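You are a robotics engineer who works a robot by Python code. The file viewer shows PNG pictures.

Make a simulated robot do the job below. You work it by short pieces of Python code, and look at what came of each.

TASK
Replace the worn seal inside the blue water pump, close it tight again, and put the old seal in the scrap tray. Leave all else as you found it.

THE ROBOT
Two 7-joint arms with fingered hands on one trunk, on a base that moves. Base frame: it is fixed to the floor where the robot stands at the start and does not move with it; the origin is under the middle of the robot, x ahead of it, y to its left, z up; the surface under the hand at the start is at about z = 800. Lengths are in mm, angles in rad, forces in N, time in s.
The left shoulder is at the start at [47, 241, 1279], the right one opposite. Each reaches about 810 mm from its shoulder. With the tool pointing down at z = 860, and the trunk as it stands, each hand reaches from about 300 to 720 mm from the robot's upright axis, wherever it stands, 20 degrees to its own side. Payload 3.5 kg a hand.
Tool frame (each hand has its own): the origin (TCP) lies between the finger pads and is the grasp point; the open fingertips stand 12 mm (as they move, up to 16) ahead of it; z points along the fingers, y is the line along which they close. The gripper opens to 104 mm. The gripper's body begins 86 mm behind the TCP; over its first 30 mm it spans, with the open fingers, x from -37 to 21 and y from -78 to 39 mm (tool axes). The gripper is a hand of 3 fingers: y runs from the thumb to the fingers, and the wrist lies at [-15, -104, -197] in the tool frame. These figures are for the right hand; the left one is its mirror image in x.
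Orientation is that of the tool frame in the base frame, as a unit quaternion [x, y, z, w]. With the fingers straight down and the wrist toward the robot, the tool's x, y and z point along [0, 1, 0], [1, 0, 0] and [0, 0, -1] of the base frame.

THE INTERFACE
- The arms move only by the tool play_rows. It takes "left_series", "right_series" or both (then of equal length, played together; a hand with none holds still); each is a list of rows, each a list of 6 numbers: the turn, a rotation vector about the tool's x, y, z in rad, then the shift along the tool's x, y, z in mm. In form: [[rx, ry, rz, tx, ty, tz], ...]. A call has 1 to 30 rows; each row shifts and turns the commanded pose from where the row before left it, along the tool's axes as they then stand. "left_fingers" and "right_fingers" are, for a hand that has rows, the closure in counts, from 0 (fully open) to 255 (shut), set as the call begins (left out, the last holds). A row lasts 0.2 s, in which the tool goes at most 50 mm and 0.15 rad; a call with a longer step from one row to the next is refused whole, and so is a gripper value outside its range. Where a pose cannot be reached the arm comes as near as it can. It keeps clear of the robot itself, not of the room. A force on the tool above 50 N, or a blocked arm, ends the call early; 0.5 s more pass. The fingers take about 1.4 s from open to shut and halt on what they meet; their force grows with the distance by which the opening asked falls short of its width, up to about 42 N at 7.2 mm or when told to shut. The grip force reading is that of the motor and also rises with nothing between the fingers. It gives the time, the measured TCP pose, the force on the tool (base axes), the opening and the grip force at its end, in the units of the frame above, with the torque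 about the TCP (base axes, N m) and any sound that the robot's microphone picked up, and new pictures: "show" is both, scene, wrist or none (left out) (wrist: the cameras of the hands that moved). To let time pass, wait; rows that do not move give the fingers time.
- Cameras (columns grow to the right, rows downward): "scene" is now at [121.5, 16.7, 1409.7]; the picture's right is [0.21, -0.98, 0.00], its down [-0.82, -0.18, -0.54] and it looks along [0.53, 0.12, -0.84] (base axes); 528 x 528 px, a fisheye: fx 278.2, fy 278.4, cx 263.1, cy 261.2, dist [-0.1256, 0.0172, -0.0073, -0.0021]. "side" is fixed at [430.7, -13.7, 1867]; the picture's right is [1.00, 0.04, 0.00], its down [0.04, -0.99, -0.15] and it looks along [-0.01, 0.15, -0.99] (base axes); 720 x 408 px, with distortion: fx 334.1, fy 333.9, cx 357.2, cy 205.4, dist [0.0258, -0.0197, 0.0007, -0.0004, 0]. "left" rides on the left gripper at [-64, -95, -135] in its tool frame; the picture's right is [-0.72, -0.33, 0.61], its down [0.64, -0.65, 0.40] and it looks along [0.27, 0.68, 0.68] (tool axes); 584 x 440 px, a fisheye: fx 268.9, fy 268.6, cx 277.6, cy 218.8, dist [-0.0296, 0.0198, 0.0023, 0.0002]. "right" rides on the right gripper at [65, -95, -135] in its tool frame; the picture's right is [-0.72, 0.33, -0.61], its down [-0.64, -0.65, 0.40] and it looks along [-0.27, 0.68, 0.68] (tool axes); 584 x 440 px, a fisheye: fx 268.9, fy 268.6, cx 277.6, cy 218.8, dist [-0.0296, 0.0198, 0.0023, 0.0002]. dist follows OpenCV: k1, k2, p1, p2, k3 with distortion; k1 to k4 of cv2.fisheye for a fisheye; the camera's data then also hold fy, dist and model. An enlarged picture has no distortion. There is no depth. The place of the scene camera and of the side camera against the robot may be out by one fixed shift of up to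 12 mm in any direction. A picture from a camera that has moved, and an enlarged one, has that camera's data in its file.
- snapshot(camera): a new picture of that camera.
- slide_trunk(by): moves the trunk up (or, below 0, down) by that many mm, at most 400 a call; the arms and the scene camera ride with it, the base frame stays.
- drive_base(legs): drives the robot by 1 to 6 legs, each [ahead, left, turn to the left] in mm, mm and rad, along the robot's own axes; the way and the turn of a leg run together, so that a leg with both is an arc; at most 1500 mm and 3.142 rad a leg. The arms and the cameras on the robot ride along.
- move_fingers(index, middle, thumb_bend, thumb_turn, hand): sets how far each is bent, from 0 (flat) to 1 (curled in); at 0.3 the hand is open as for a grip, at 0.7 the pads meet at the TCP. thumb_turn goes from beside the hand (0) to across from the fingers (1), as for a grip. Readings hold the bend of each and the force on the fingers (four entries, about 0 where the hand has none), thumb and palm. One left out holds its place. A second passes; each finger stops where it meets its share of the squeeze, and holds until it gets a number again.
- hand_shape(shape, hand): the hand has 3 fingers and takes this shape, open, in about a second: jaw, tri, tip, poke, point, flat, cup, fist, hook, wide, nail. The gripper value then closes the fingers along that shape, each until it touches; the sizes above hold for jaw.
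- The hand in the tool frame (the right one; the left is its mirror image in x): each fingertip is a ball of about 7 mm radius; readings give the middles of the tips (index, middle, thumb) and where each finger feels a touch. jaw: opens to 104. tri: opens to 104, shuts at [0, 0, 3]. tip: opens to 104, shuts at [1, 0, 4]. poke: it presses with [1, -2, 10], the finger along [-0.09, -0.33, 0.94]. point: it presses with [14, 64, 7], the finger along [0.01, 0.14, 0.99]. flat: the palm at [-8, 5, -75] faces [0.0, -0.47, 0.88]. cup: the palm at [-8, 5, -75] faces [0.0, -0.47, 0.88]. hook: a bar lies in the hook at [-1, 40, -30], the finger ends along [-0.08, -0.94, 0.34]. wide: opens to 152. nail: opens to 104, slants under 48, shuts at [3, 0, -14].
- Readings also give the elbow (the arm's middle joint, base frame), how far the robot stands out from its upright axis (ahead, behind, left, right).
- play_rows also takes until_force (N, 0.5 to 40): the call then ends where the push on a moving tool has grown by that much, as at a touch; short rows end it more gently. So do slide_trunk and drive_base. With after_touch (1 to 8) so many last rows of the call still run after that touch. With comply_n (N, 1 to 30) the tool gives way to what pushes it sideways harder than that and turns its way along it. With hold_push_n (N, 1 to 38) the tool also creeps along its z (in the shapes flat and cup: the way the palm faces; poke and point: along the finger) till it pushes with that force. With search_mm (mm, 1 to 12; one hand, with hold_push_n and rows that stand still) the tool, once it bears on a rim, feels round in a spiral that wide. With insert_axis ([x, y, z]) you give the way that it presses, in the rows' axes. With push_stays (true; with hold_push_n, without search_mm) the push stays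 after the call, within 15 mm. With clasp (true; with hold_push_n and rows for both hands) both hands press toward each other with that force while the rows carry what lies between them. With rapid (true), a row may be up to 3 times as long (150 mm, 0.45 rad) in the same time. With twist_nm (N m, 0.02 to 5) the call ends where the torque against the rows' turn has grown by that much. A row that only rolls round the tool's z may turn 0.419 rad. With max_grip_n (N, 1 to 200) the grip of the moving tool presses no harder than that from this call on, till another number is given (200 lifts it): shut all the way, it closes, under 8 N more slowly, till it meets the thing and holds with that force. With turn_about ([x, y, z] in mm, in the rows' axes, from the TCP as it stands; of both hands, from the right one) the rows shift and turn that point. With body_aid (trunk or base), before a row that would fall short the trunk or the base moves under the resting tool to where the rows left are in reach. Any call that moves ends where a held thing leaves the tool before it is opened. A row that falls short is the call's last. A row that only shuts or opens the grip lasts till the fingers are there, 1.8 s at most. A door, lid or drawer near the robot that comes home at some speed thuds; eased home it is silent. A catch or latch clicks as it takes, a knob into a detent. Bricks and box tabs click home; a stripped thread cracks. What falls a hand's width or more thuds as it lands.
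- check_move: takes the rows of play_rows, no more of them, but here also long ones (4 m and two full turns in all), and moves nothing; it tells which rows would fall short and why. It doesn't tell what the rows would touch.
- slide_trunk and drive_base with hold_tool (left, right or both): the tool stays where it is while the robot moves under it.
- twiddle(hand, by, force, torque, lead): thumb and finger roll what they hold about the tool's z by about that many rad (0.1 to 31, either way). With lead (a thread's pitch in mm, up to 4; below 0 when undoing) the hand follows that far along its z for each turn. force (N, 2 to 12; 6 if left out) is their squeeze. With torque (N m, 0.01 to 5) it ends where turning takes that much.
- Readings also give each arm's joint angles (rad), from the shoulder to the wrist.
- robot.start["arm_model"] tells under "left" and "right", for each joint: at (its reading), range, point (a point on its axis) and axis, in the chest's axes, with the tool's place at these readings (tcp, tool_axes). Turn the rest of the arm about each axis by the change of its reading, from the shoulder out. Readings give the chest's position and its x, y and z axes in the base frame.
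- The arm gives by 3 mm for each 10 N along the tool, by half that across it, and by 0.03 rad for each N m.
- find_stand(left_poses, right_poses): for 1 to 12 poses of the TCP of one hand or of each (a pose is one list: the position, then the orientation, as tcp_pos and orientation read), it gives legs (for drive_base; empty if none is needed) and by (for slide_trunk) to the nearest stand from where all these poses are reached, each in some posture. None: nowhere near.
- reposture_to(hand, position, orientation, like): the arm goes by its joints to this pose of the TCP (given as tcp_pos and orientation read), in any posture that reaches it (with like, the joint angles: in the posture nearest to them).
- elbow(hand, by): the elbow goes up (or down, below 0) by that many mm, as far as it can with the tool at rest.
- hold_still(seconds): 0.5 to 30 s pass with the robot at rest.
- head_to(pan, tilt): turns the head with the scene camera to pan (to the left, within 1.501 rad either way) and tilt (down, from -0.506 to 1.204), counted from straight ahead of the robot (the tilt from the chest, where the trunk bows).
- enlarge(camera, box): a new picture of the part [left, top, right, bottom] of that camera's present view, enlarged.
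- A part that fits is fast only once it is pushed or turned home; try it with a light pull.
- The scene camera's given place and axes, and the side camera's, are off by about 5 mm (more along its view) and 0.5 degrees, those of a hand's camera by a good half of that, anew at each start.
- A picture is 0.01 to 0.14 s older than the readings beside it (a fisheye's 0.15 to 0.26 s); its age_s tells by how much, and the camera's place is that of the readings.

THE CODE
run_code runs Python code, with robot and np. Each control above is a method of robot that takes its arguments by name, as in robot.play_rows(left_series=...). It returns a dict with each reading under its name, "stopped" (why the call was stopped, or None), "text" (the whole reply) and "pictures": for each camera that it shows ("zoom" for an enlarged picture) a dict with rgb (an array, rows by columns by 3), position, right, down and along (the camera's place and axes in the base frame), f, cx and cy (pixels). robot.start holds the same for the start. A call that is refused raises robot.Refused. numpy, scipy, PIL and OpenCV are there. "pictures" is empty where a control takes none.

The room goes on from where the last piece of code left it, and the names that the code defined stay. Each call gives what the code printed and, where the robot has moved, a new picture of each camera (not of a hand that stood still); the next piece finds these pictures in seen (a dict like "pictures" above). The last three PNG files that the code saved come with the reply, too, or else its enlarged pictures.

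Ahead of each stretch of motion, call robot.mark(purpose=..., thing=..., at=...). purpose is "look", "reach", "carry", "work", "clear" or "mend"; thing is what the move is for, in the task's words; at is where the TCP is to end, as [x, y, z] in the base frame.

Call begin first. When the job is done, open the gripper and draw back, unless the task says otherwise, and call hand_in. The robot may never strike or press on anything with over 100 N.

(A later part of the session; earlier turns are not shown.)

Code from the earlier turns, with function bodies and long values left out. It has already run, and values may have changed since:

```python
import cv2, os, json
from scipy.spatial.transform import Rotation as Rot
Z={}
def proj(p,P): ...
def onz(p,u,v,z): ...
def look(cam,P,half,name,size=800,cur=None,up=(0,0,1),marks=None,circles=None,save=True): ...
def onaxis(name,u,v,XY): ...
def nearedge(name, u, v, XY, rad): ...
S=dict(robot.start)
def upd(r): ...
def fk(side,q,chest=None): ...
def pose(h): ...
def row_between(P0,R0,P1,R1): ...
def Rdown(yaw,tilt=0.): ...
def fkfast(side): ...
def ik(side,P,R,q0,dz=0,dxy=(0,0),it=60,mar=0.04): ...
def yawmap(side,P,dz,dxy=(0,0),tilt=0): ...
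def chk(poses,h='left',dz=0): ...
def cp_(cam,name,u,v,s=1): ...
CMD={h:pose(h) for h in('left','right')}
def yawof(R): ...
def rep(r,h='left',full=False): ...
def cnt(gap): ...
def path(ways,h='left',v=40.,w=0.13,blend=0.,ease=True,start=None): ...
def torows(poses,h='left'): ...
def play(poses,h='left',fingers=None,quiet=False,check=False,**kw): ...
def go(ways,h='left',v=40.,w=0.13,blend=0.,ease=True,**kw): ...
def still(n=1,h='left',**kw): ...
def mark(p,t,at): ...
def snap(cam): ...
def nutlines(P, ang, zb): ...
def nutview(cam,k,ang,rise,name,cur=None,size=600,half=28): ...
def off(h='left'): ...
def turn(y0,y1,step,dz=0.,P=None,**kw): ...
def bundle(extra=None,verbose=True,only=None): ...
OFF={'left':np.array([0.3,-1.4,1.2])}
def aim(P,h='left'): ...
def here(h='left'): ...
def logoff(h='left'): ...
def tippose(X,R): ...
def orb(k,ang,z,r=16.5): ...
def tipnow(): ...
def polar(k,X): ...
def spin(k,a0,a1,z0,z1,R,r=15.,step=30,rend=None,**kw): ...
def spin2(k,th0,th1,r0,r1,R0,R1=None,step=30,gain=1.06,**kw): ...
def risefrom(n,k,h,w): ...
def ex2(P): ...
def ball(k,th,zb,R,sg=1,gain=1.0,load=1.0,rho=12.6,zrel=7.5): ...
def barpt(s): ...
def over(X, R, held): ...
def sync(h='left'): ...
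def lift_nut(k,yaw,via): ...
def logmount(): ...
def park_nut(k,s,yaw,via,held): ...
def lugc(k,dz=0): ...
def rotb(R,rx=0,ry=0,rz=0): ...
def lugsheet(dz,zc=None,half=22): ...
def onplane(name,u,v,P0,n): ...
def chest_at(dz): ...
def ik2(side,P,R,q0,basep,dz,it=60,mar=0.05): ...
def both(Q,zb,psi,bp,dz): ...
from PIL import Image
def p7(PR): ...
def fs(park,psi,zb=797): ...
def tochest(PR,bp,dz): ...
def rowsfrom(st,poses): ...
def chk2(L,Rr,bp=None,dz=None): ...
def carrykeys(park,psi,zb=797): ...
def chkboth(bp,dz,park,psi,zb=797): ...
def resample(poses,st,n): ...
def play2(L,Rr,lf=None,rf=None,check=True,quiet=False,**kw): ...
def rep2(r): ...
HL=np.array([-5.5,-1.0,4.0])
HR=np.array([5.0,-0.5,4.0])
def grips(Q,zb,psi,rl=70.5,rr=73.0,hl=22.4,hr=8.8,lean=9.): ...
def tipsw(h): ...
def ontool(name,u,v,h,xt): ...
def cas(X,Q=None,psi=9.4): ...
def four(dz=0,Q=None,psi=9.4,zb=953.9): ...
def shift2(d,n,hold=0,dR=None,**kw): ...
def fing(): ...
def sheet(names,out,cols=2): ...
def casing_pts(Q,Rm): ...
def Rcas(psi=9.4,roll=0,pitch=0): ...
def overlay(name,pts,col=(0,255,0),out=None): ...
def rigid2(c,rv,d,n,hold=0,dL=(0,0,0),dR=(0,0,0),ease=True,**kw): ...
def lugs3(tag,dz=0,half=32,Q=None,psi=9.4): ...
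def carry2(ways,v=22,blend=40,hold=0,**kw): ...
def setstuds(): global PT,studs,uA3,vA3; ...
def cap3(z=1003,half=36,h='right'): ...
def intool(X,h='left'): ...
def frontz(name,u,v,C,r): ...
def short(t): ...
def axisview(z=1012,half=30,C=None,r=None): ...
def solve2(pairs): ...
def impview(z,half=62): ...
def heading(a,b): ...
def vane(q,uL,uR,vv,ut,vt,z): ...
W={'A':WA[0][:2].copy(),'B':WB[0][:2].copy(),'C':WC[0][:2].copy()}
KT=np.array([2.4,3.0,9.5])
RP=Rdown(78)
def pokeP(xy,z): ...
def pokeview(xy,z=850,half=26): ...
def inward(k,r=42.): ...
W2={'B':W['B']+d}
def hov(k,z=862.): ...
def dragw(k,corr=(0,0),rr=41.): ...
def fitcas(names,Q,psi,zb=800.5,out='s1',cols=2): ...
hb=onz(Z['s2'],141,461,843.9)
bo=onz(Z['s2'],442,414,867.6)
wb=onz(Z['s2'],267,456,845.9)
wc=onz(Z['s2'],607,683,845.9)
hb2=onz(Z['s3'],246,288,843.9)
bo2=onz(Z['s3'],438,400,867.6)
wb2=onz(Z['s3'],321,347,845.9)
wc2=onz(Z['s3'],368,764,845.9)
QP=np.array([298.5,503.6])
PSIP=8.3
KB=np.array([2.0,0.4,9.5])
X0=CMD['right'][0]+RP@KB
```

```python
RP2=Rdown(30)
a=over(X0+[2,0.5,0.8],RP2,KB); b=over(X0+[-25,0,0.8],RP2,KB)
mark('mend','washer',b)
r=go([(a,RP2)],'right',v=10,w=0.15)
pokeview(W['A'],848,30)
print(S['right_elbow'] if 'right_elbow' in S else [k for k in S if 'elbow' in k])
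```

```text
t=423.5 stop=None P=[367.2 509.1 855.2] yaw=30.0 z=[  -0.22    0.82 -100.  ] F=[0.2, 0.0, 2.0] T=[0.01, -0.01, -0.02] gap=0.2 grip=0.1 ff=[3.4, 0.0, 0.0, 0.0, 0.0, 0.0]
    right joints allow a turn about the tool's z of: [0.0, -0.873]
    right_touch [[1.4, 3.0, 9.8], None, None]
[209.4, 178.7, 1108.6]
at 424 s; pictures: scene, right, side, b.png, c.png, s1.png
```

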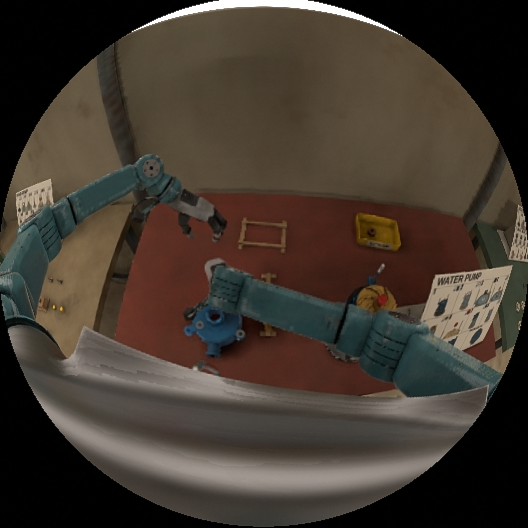

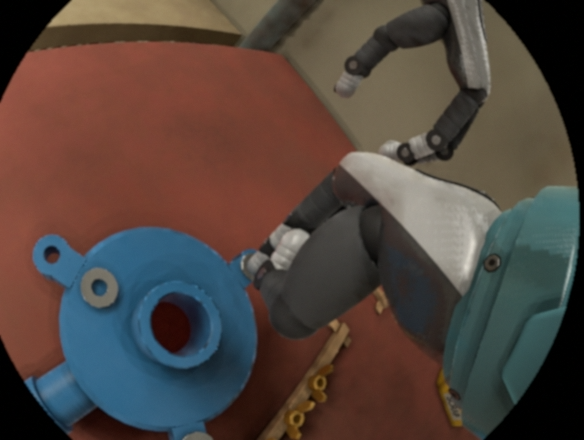

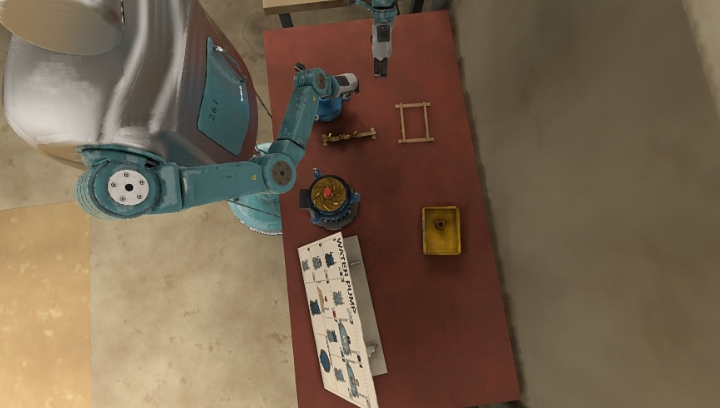

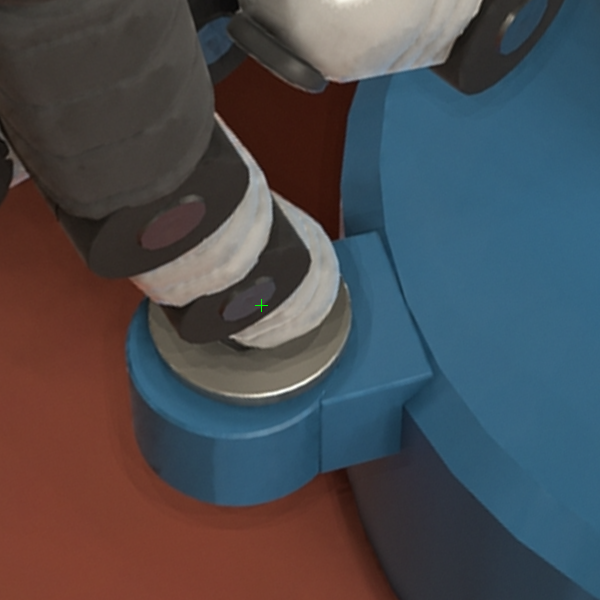

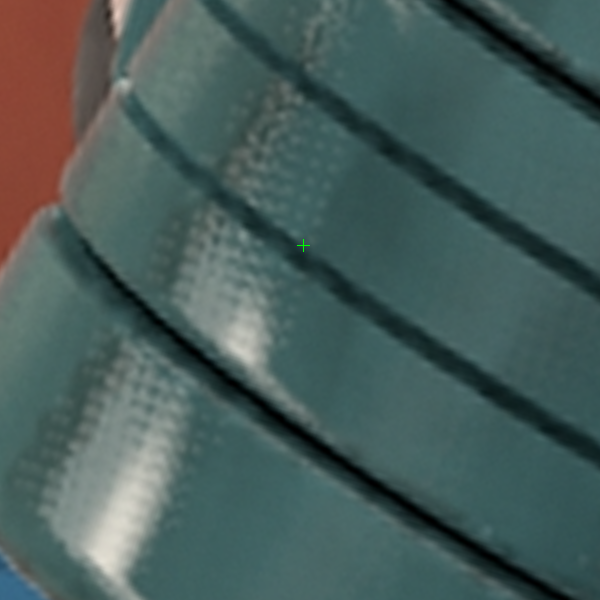

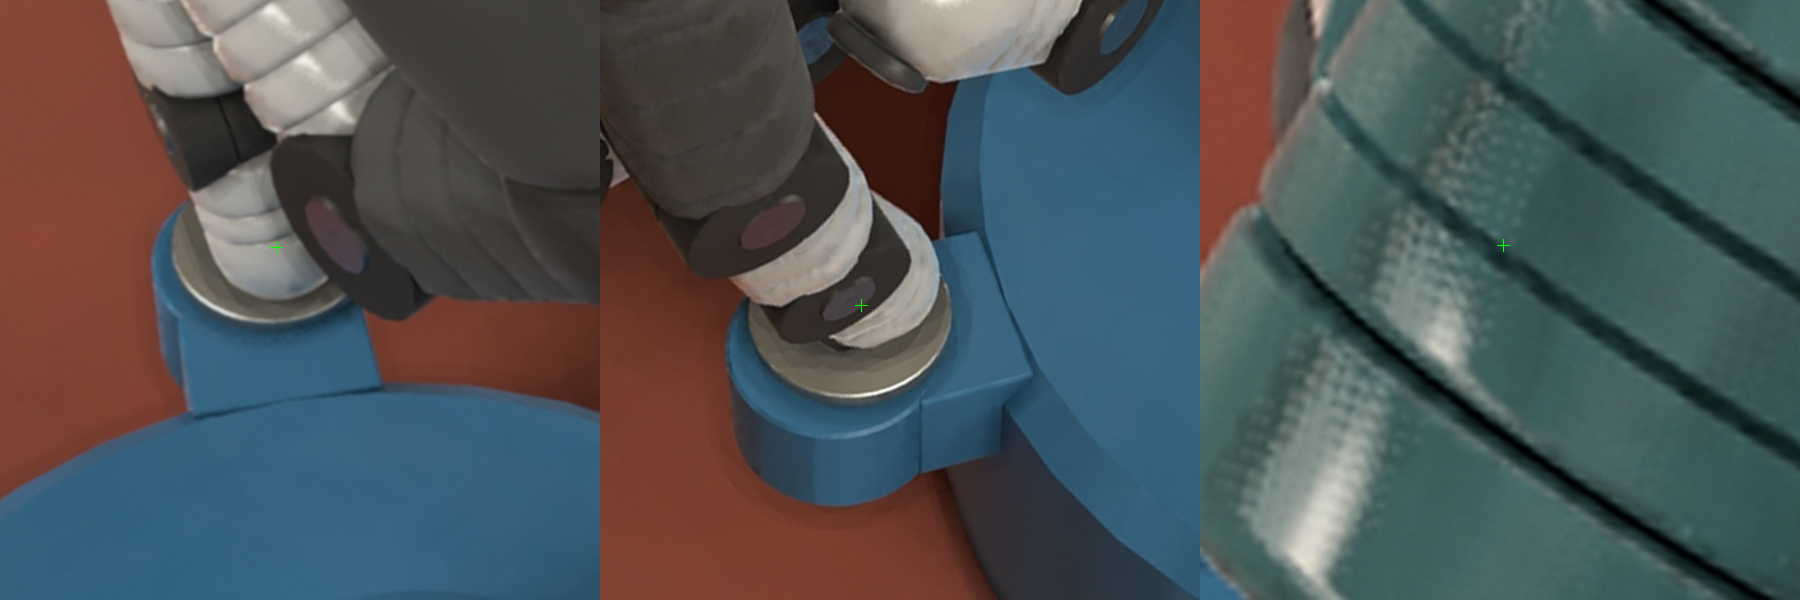

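```python
P0=CMD['right'][0].copy(); off=OFF['right'].copy()
tgt=P0+[-30,-1.5,0.3]
mark('work','washer',tgt)
r=play(path([(tgt,RP2)],'right',v=5,ease=False),'right',until_force=3)
print(P0,tgt)
pokeview([345,510],848,40)
```

```text
t=426.2 stop=stopped in row 7 (right hand): the force on the tool changed by as much as was asked; the commanded pose now lies on the row's line, as far along as the tool got P=[343.8 507.9 854.5] yaw=30.0 z=[   0.03    0.45 -100.  ] F=[0.2, 0.1, 0.4] T=[-0.03, 0.0, 0.02] gap=0.2 grip=0.1 ff=[0.4, 0.0, 0.0, 0.0, 0.0, 0.0]
    right joints allow a turn about the tool's z of: [0.0, -1.396] | stopped in row 7 (right hand): the force on the tool changed by as much as was asked; the commanded pose now lies on the row's line, as far along as the tool got
[367.79 508.31 854.3 ] [337.79 506.81 854.6 ]
at 426 s; pictures: scene, right, side, b.png, c.png, s1.png
```

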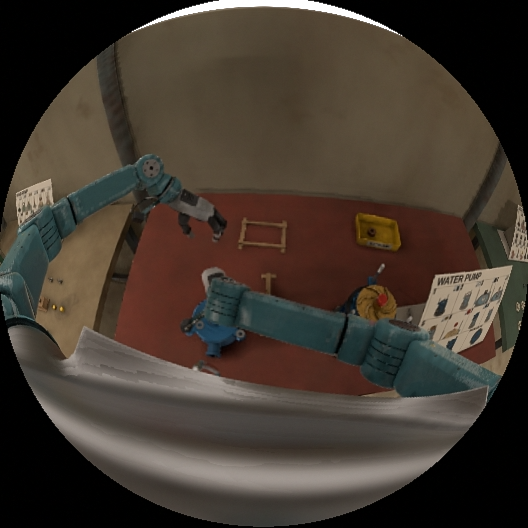

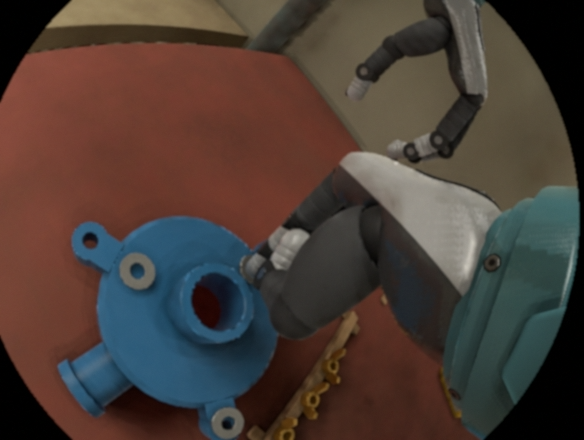

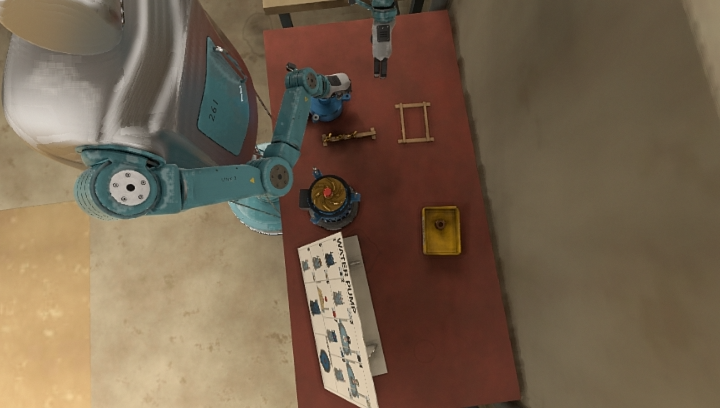

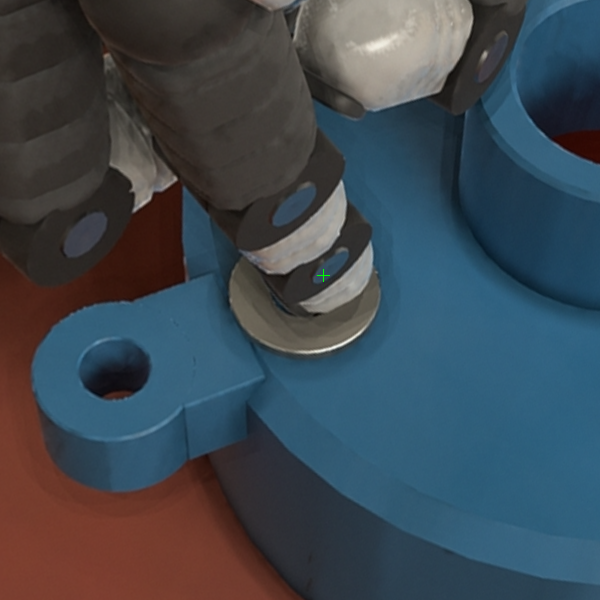

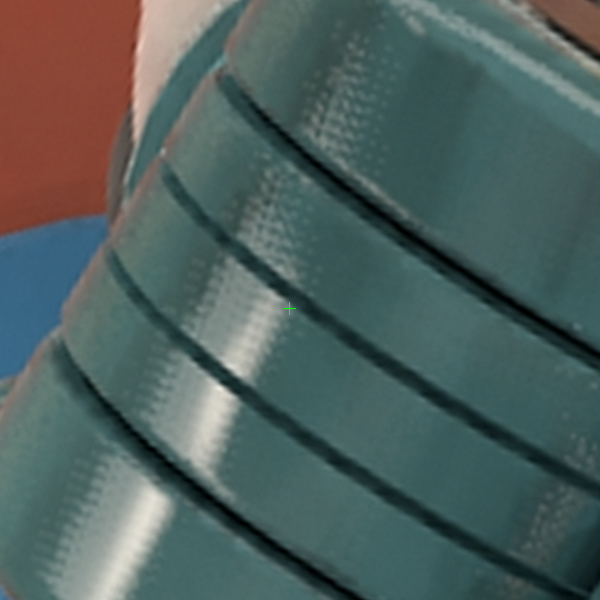

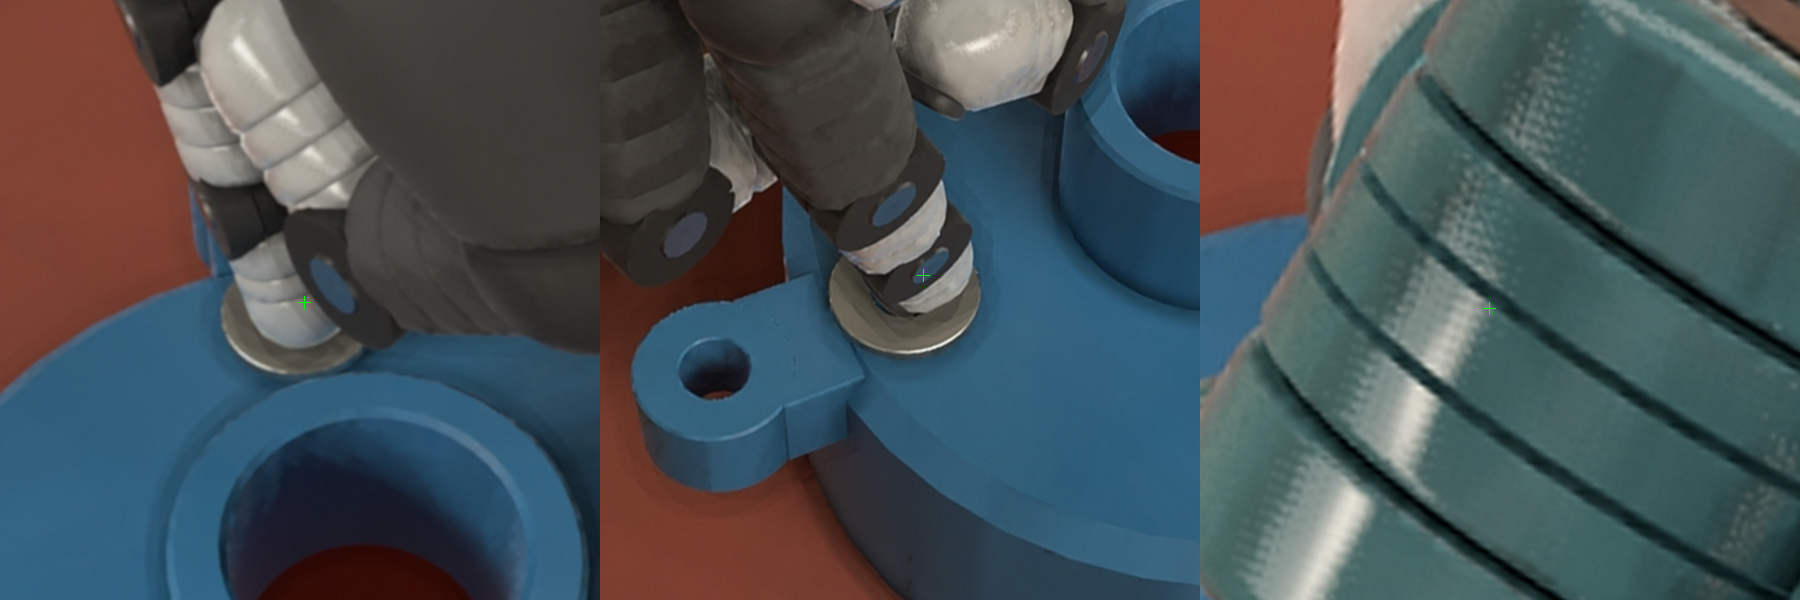

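```python
W2['A']=onz(Z['b'],305,300,845.9)[:2]; print(W2, cas(np.r_[W2['A'],0],QP,PSIP))
# restore the commanded pose on the row's line
t=(P0[0]-pose('right')[0][0]-0.0)/30.; CMD['right']=(P0+(tgt-P0)*t,RP2); OFF['right']=off
print(CMD['right'][0],pose('right')[0])
uC=(QP-W['C'])/np.linalg.norm(QP-W['C']); RP3=Rdown(heading(np.r_[W['C'],0],np.r_[QP,0])); print(uC,yawof(RP3))
KN=np.array([1.6,3.0,9.8])
XC=W['C']-uC*16.5
T=over(np.r_[XC,0],RP3,KN); T[:2]-=[0,1.0]; T[2]=859.
Pn=CMD['right'][0]
ways=[(Pn+[0,0,22],RP2),(np.array([315,455,882.]),Rdown(50)),(T+[0,0,16],RP3),(T,RP3)]
mark('reach','washer',T)
ps=path(ways,'right',v=22,blend=12)
print(robot.check_move(right_series=torows(ps+path([(T+np.r_[uC*36,-5],RP3)],'right',v=10,start=(T,RP3)),'right'))['text'][:200])
r=play(ps+[ps[-1]],'right',check=True)
pokeview(W['C']-uC*6,848,30)
```

```text
{'B': array([271.6, 537. ]), 'A': array([343.92, 508.86])} [45.71 -1.35  0.  ]
[343.8  507.11 854.54] [343.8 507.9 854.5]
[0.34 0.94] 69.84618793054582
every row is in reach
right fingertips at the last pose, as now bent (base frame): [[280.0, 451.0, 851.0], [289.0, 445.0, 901.0], [275.0, 450.0, 895.0]]
t=428.6 stop=None P=[269.  417.2 858.5] yaw=69.7 z=[  -0.63   -0.09 -100.  ] F=[0.4, -0.1, -0.5] T=[0.01, 0.01, -0.01] gap=0.2 grip=0.1 ff=[0.1, 0.1, 0.1, 0.0, 0.1, 0.1]
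    right joints allow a turn about the tool's z of: [1.222, -0.524]
at 429 s; pictures: scene, right, side, b.png, c.png, s1.png
```

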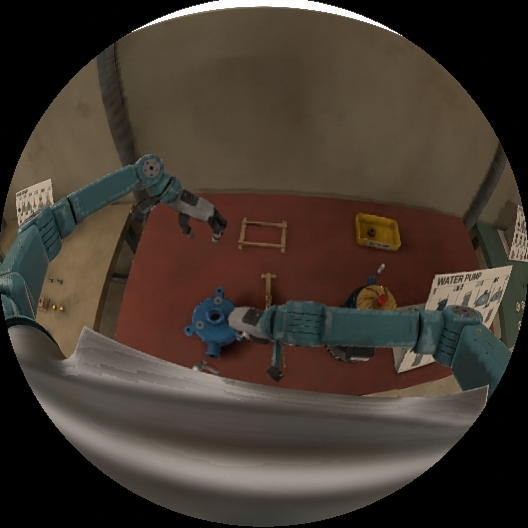

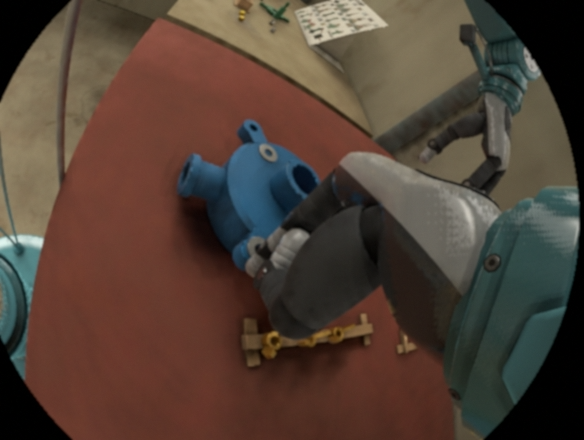

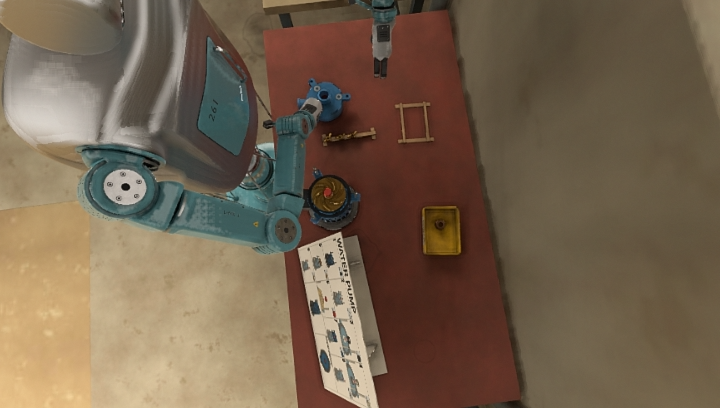

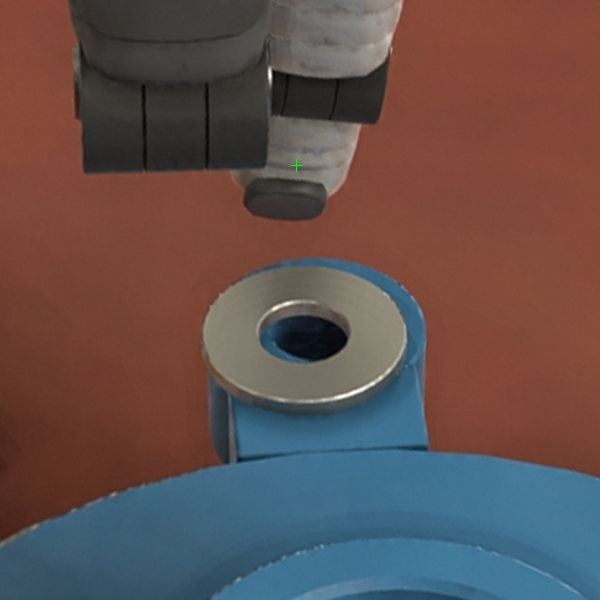

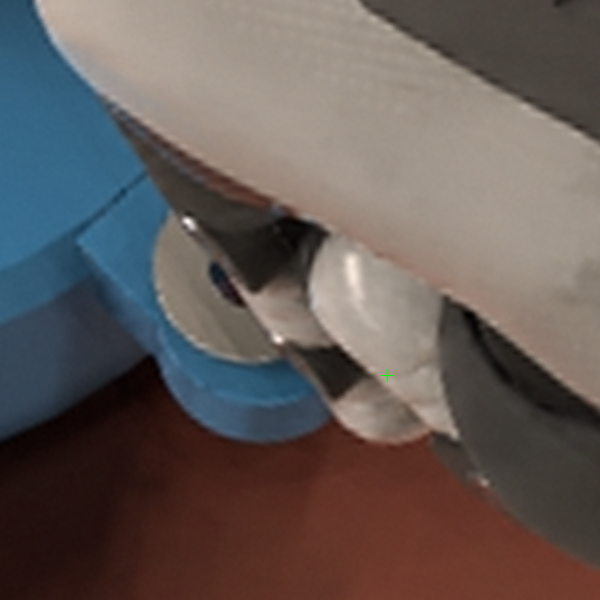

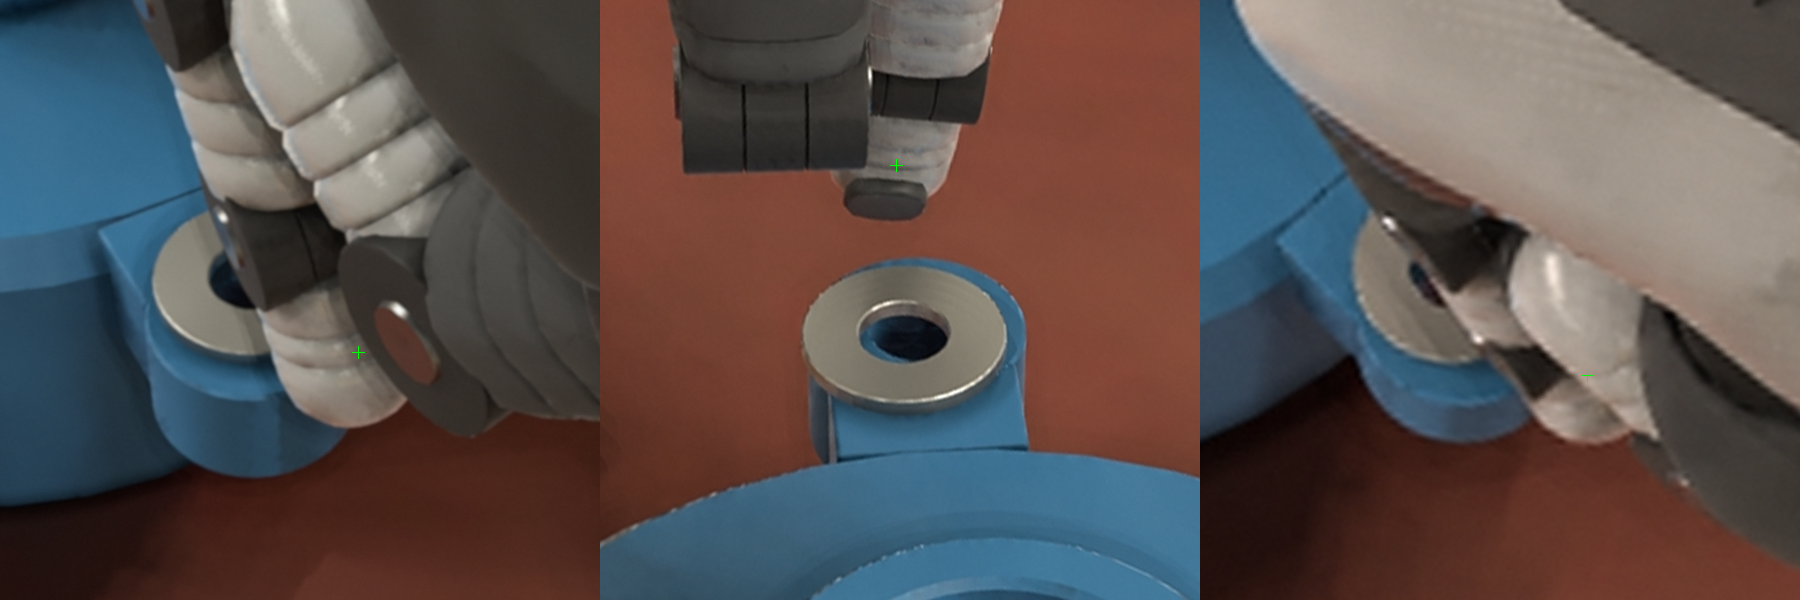

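```python
P0=CMD['right'][0].copy(); off=OFF['right'].copy()
a=P0+np.r_[uC*1.5,0]; a[2]=854.1; tgt=a+np.r_[uC*32,0]
mark('work','washer',tgt)
ps=[((P0+a)/2,RP3),(a,RP3)]+path([(tgt,RP3)],'right',v=5,ease=False,start=(a,RP3))
r=play(ps,'right',until_force=3.5)
print(a,tgt)
pokeview(W['C']+uC*15,848,40)
```

```text
t=430.9 stop=None P=[278.9 447.7 855.3] yaw=69.6 z=[  -0.39    0.07 -100.  ] F=[0.4, -0.4, 2.2] T=[0.02, 0.05, -0.02] gap=0.2 grip=0.1 ff=[2.3, 0.0, 0.0, 0.1, 0.0, 0.1]
    right joints allow a turn about the tool's z of: [1.047, -0.524]
    right_touch [[5.2, 0.9, 10.1], None, None]
[269.1  417.85 854.1 ] [280.13 447.89 854.1 ]
at 431 s; pictures: scene, right, side, b.png, c.png, s1.png
```

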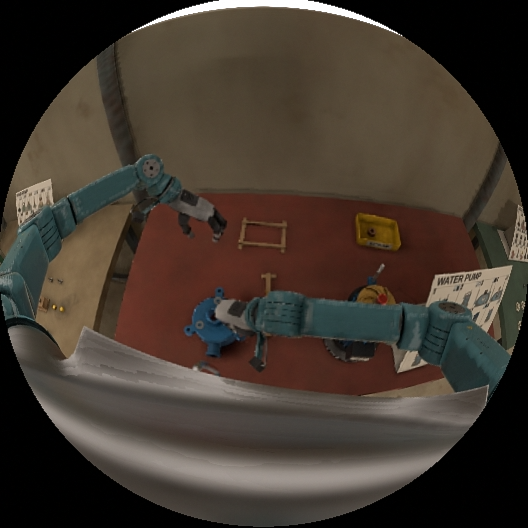

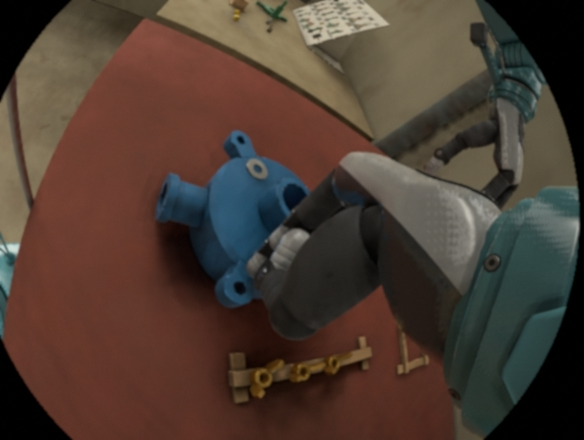

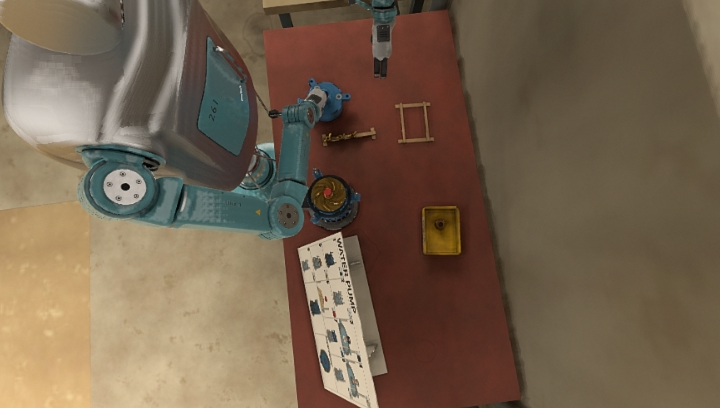

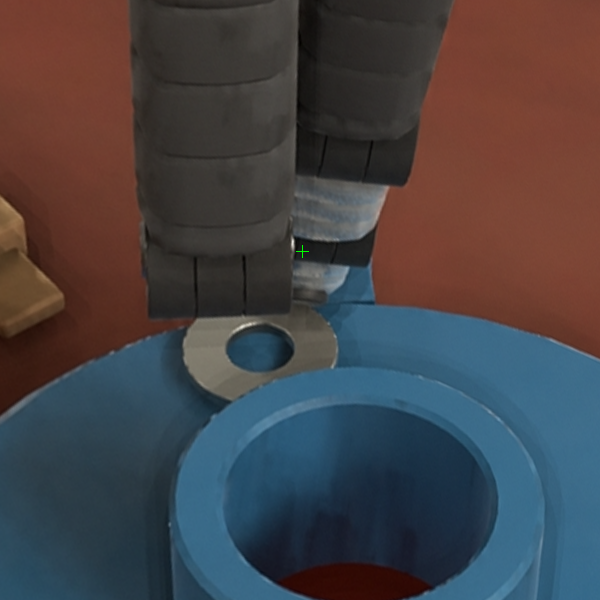

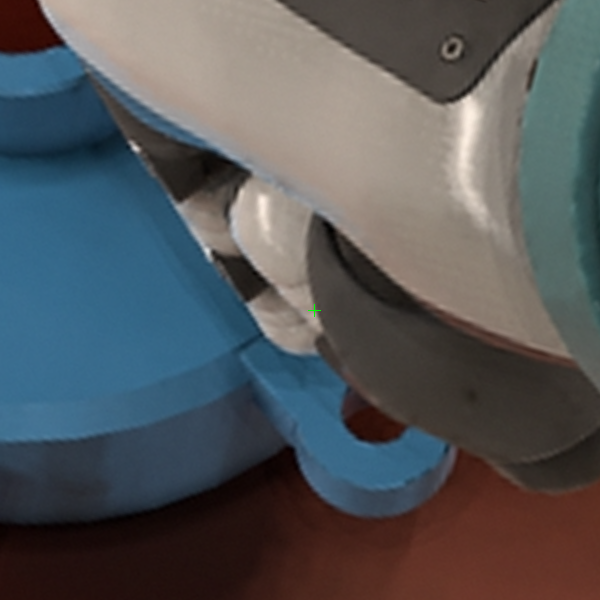

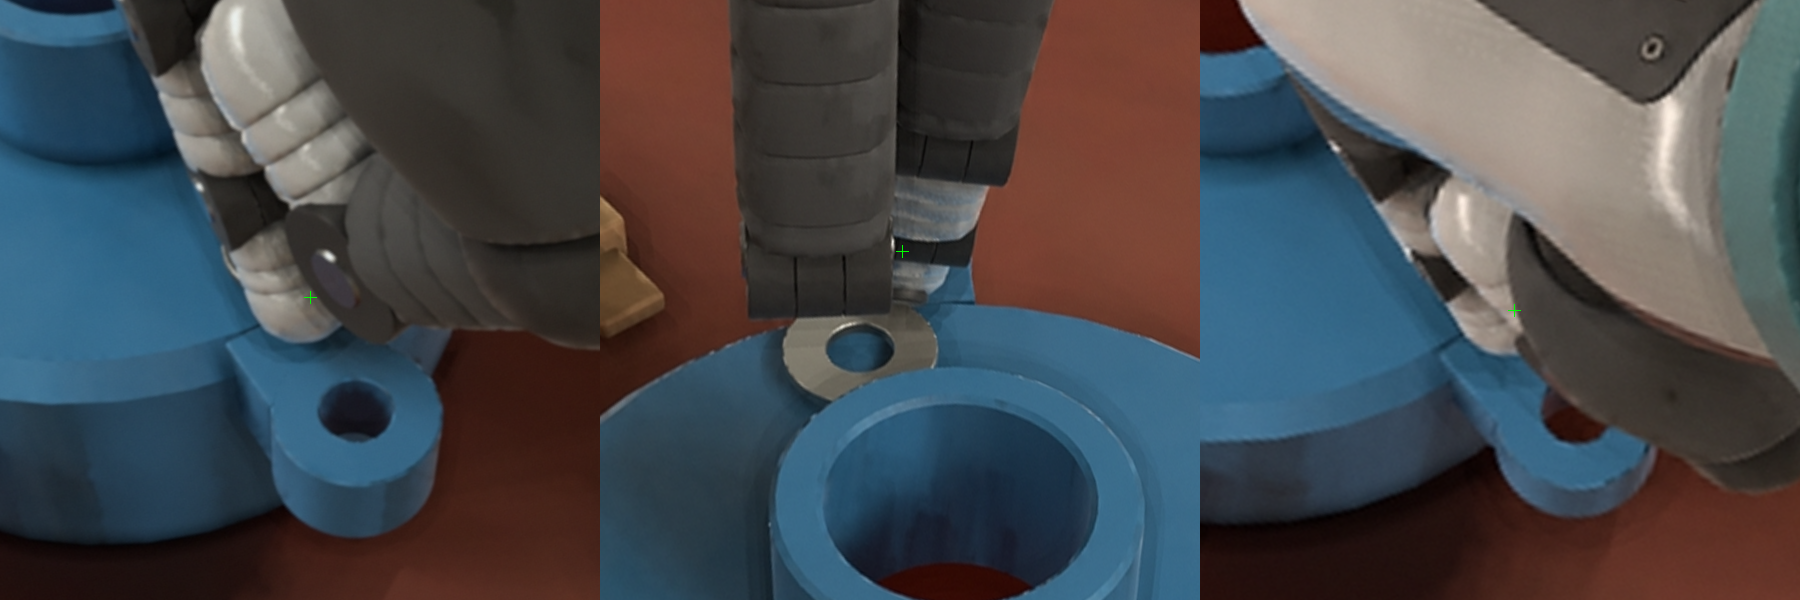

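```python
W2['C']=onz(Z['b'],260,349,845.9)[:2]; print({k:cas(np.r_[W2[k],0],QP,PSIP) for k in W2})
print(HL,HR)
print([k for k in S])
```

```text
{'B': array([-21.8 ,  36.93,   0.  ]), 'A': array([45.71, -1.35,  0.  ]), 'C': array([-18.57, -46.92,   0.  ])}
[-5.5 -1.   4. ] [ 5.  -0.5  4. ]
['stopped', 'text', 'time_s', 'left_tcp_pos', 'left_orientation', 'left_ft_force', 'left_ft_torque', 'left_finger_gap', 'left_finger_force', 'left_shape', 'left_bend', 'left_finger forces', 'left_fingertips', 'left_joint angles', 'left_elbow', 'right_tcp_pos', 'right_orientation', 'right_ft_force', 'right_ft_torque', 'right_finger_gap', 'right_finger_force', 'right_shape', 'right_bend', 'right_finger forces', 'right_fingertips', 'right_joint angles', 'right_elbow', 'trunk travel left (down, up)', 'robot x, y, heading', 'stands out', 'chest position', 'chest axes', 'head pan, tilt', 'pictures', 'arm_model', "left joints allow a turn about the tool's z of", 'left_mean force', 'left_touch', 'right_mean force', 'stopped in row 4 (left hand)', 'stopped in row 6 (left hand)', "right joints allow a turn about the tool's z of", 'taken', 'right_touch', 'stopped in row 2 (left hand)', 'stopped in row 9 (left hand)', 'heard', 'stopped in row 7 (left hand)', 'stopped in row 17 (left hand)', 'stopped in row 12 (left hand)', 'stopped in row 14 (left hand)', 'stopped in row 11 (right hand)', 'stopped in row 6 (right hand)', 'stopped in row 7 (right hand)']
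at 431 s; pictures: none, as the robot has not moved
```

```python
for cam,n in(('left','a'),('right','b'),('scene','c'),('side','d')): look(cam,[QP[0],QP[1],846],95,n,size=800,save=False)
fitcas(list('abcd'),QP,PSIP)
gl,gr=grips(QP,800.5,PSIP,hr=13)
print(gl[0],gr[0])
up=lambda g,dz:(g[0]+[0,0,dz],g[1])
print(short(chk2([up(gl,70),gl,up(gl,260)],[up(gr,70),gr,up(gr,260)])))
```

```text
[373.85 513.58 826.9 ] [230.46 494.18 818.23]
right hand would fall short: row 3 (row 3: the arm would meet the robot's body; short by 100.0 mm and 0.0 rad; the last pose is in reach with the trunk moved by 100.0 mm; with body_aid the robot looks for a place from which the rows are in reach)
at 431 s; pictures: scene, side, c.png, d.png, s1.png
```

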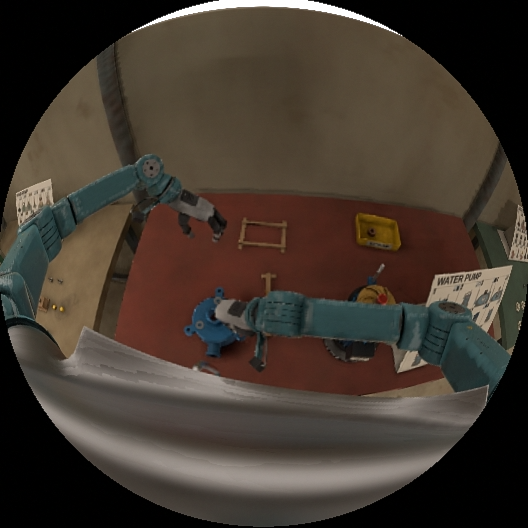

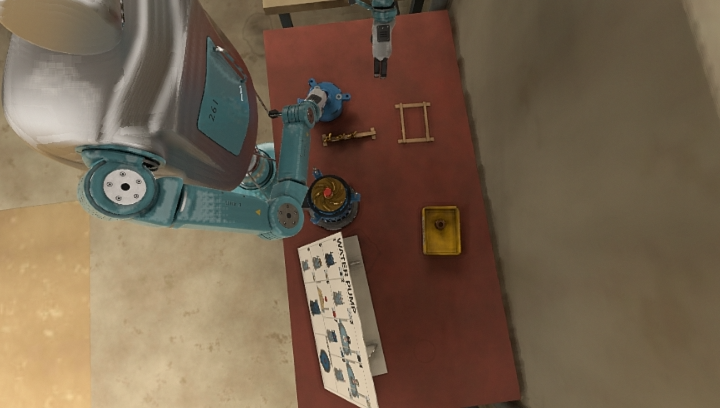

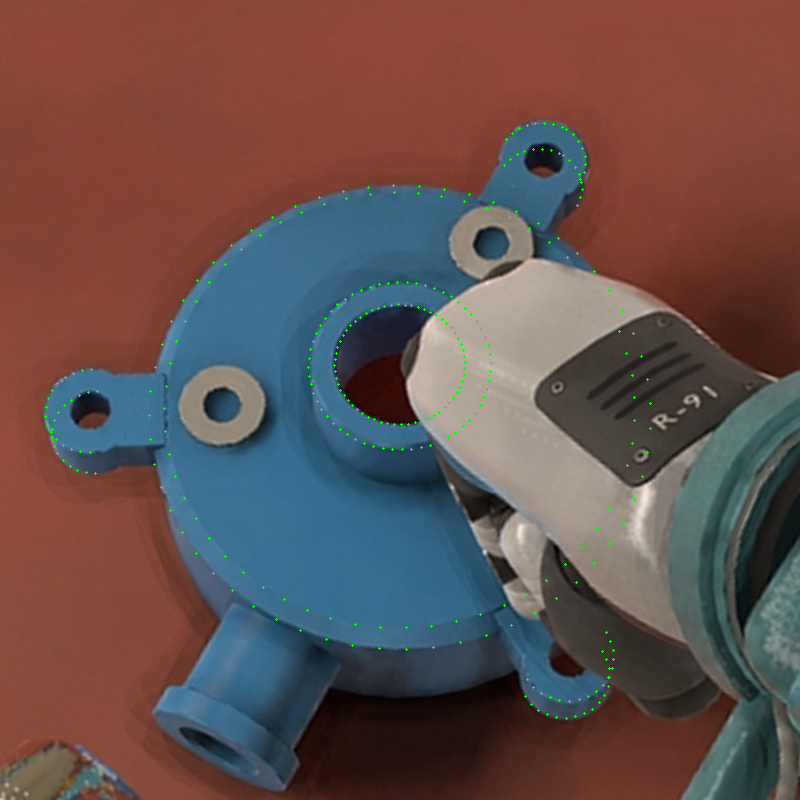

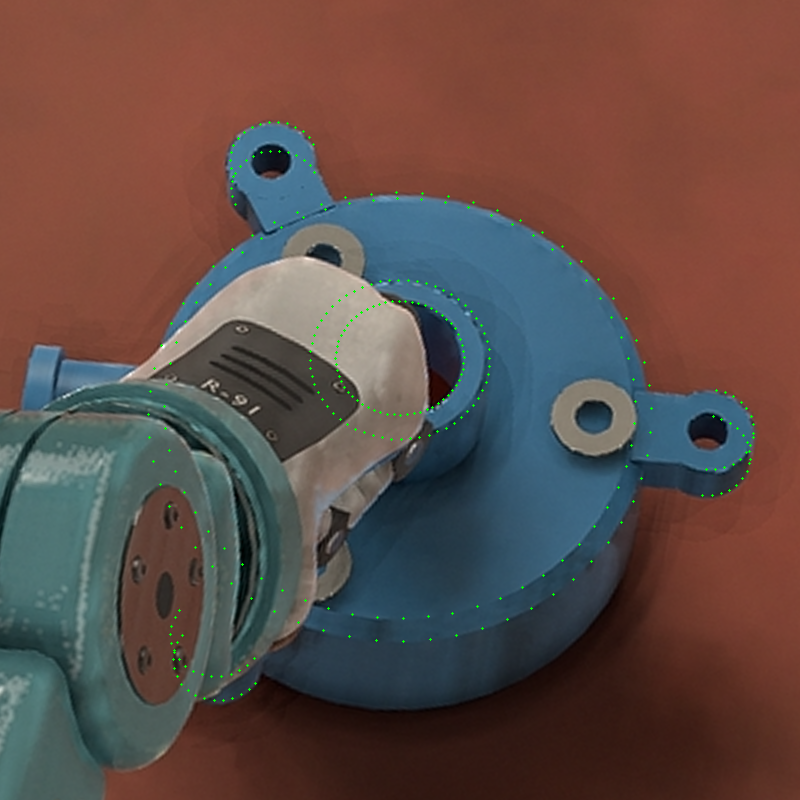

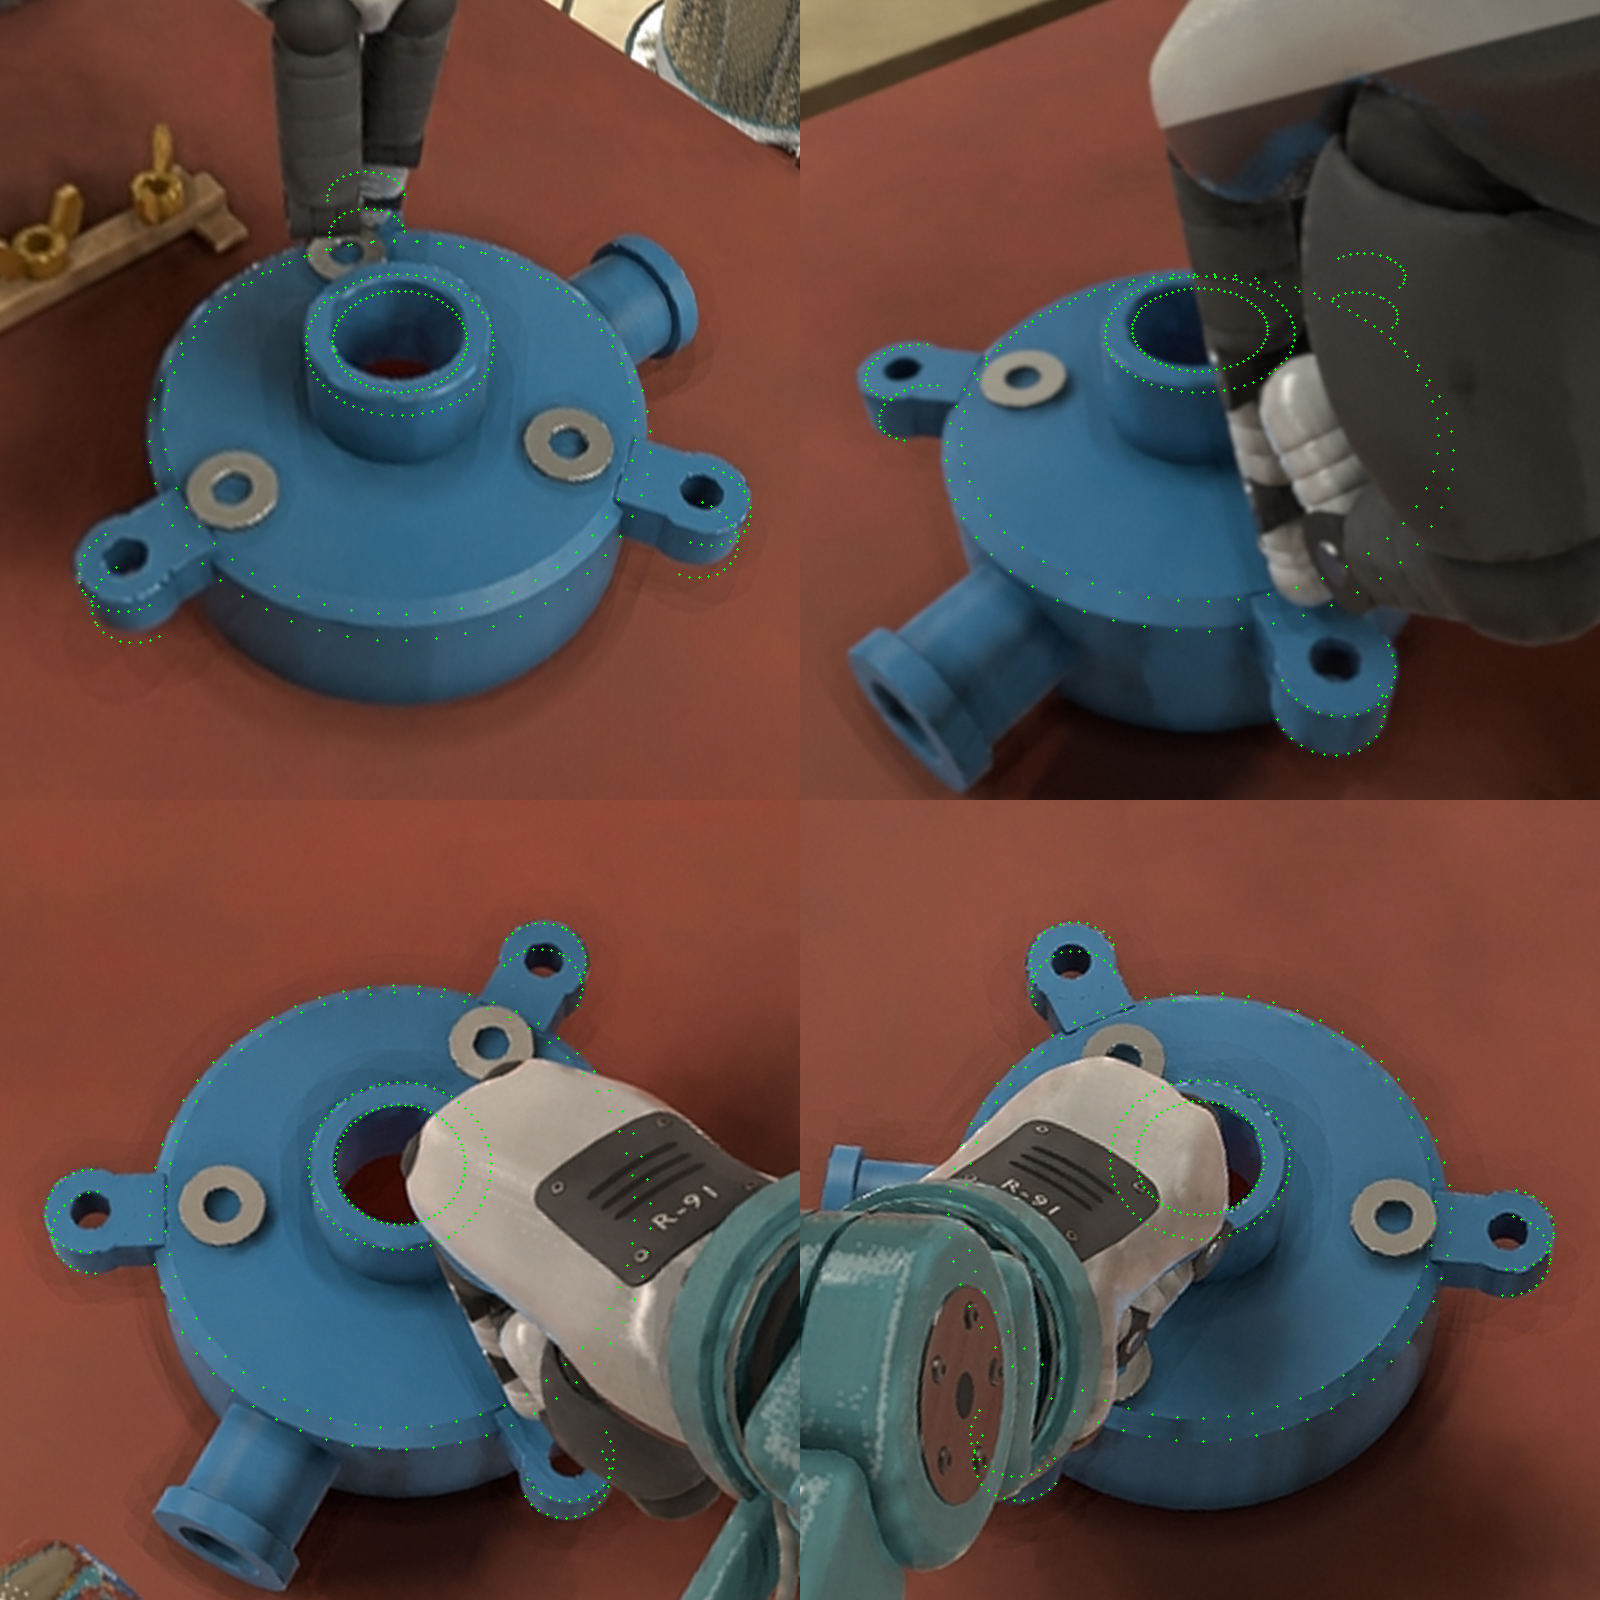

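```python
def keys2(K,**kw):
    G=[grips(k[:2],k[2],k[3],**kw) for k in K]; return [g[0] for g in G],[g[1] for g in G]
K=[(298.5,503.6,870,8.3),(298.5,503.6,800.5,8.3),(300,502,850,8.2),(320,455,950,6.5),(337,370,1040,4),(339,290,1058,2),(339.25,159.35,1058,1.1),(339.25,159.35,953.9,1.1),(339.25,159.35,1030,1.1)]
L,Rr=keys2(K,hr=5)
Rr[1]=grips(QP,800.5,PSIP,hr=11)[1]
print(short(chk2(L,Rr)))
print(S['trunk travel left (down, up)'],S['chest position'],S['left_bend'],S['right_bend'],S['left_fingertips'],S['right_fingertips'])
```

```text
every row is in reach
[-428.0, 327.0] [8.6, 326.9, 1333.7] [0.52, 0.53, 0.52, 1.0] [0.72, 0.93, 1.0, 1.0] [[-8.9, 31.2, 4.1], [8.4, 29.2, 3.0], [0.0, -31.4, 2.8]] [[1.6, -1.2, 2.1], [-9.4, -3.9, -47.3], [6.4, -3.3, -41.0]]
at 431 s; pictures: scene, side
```

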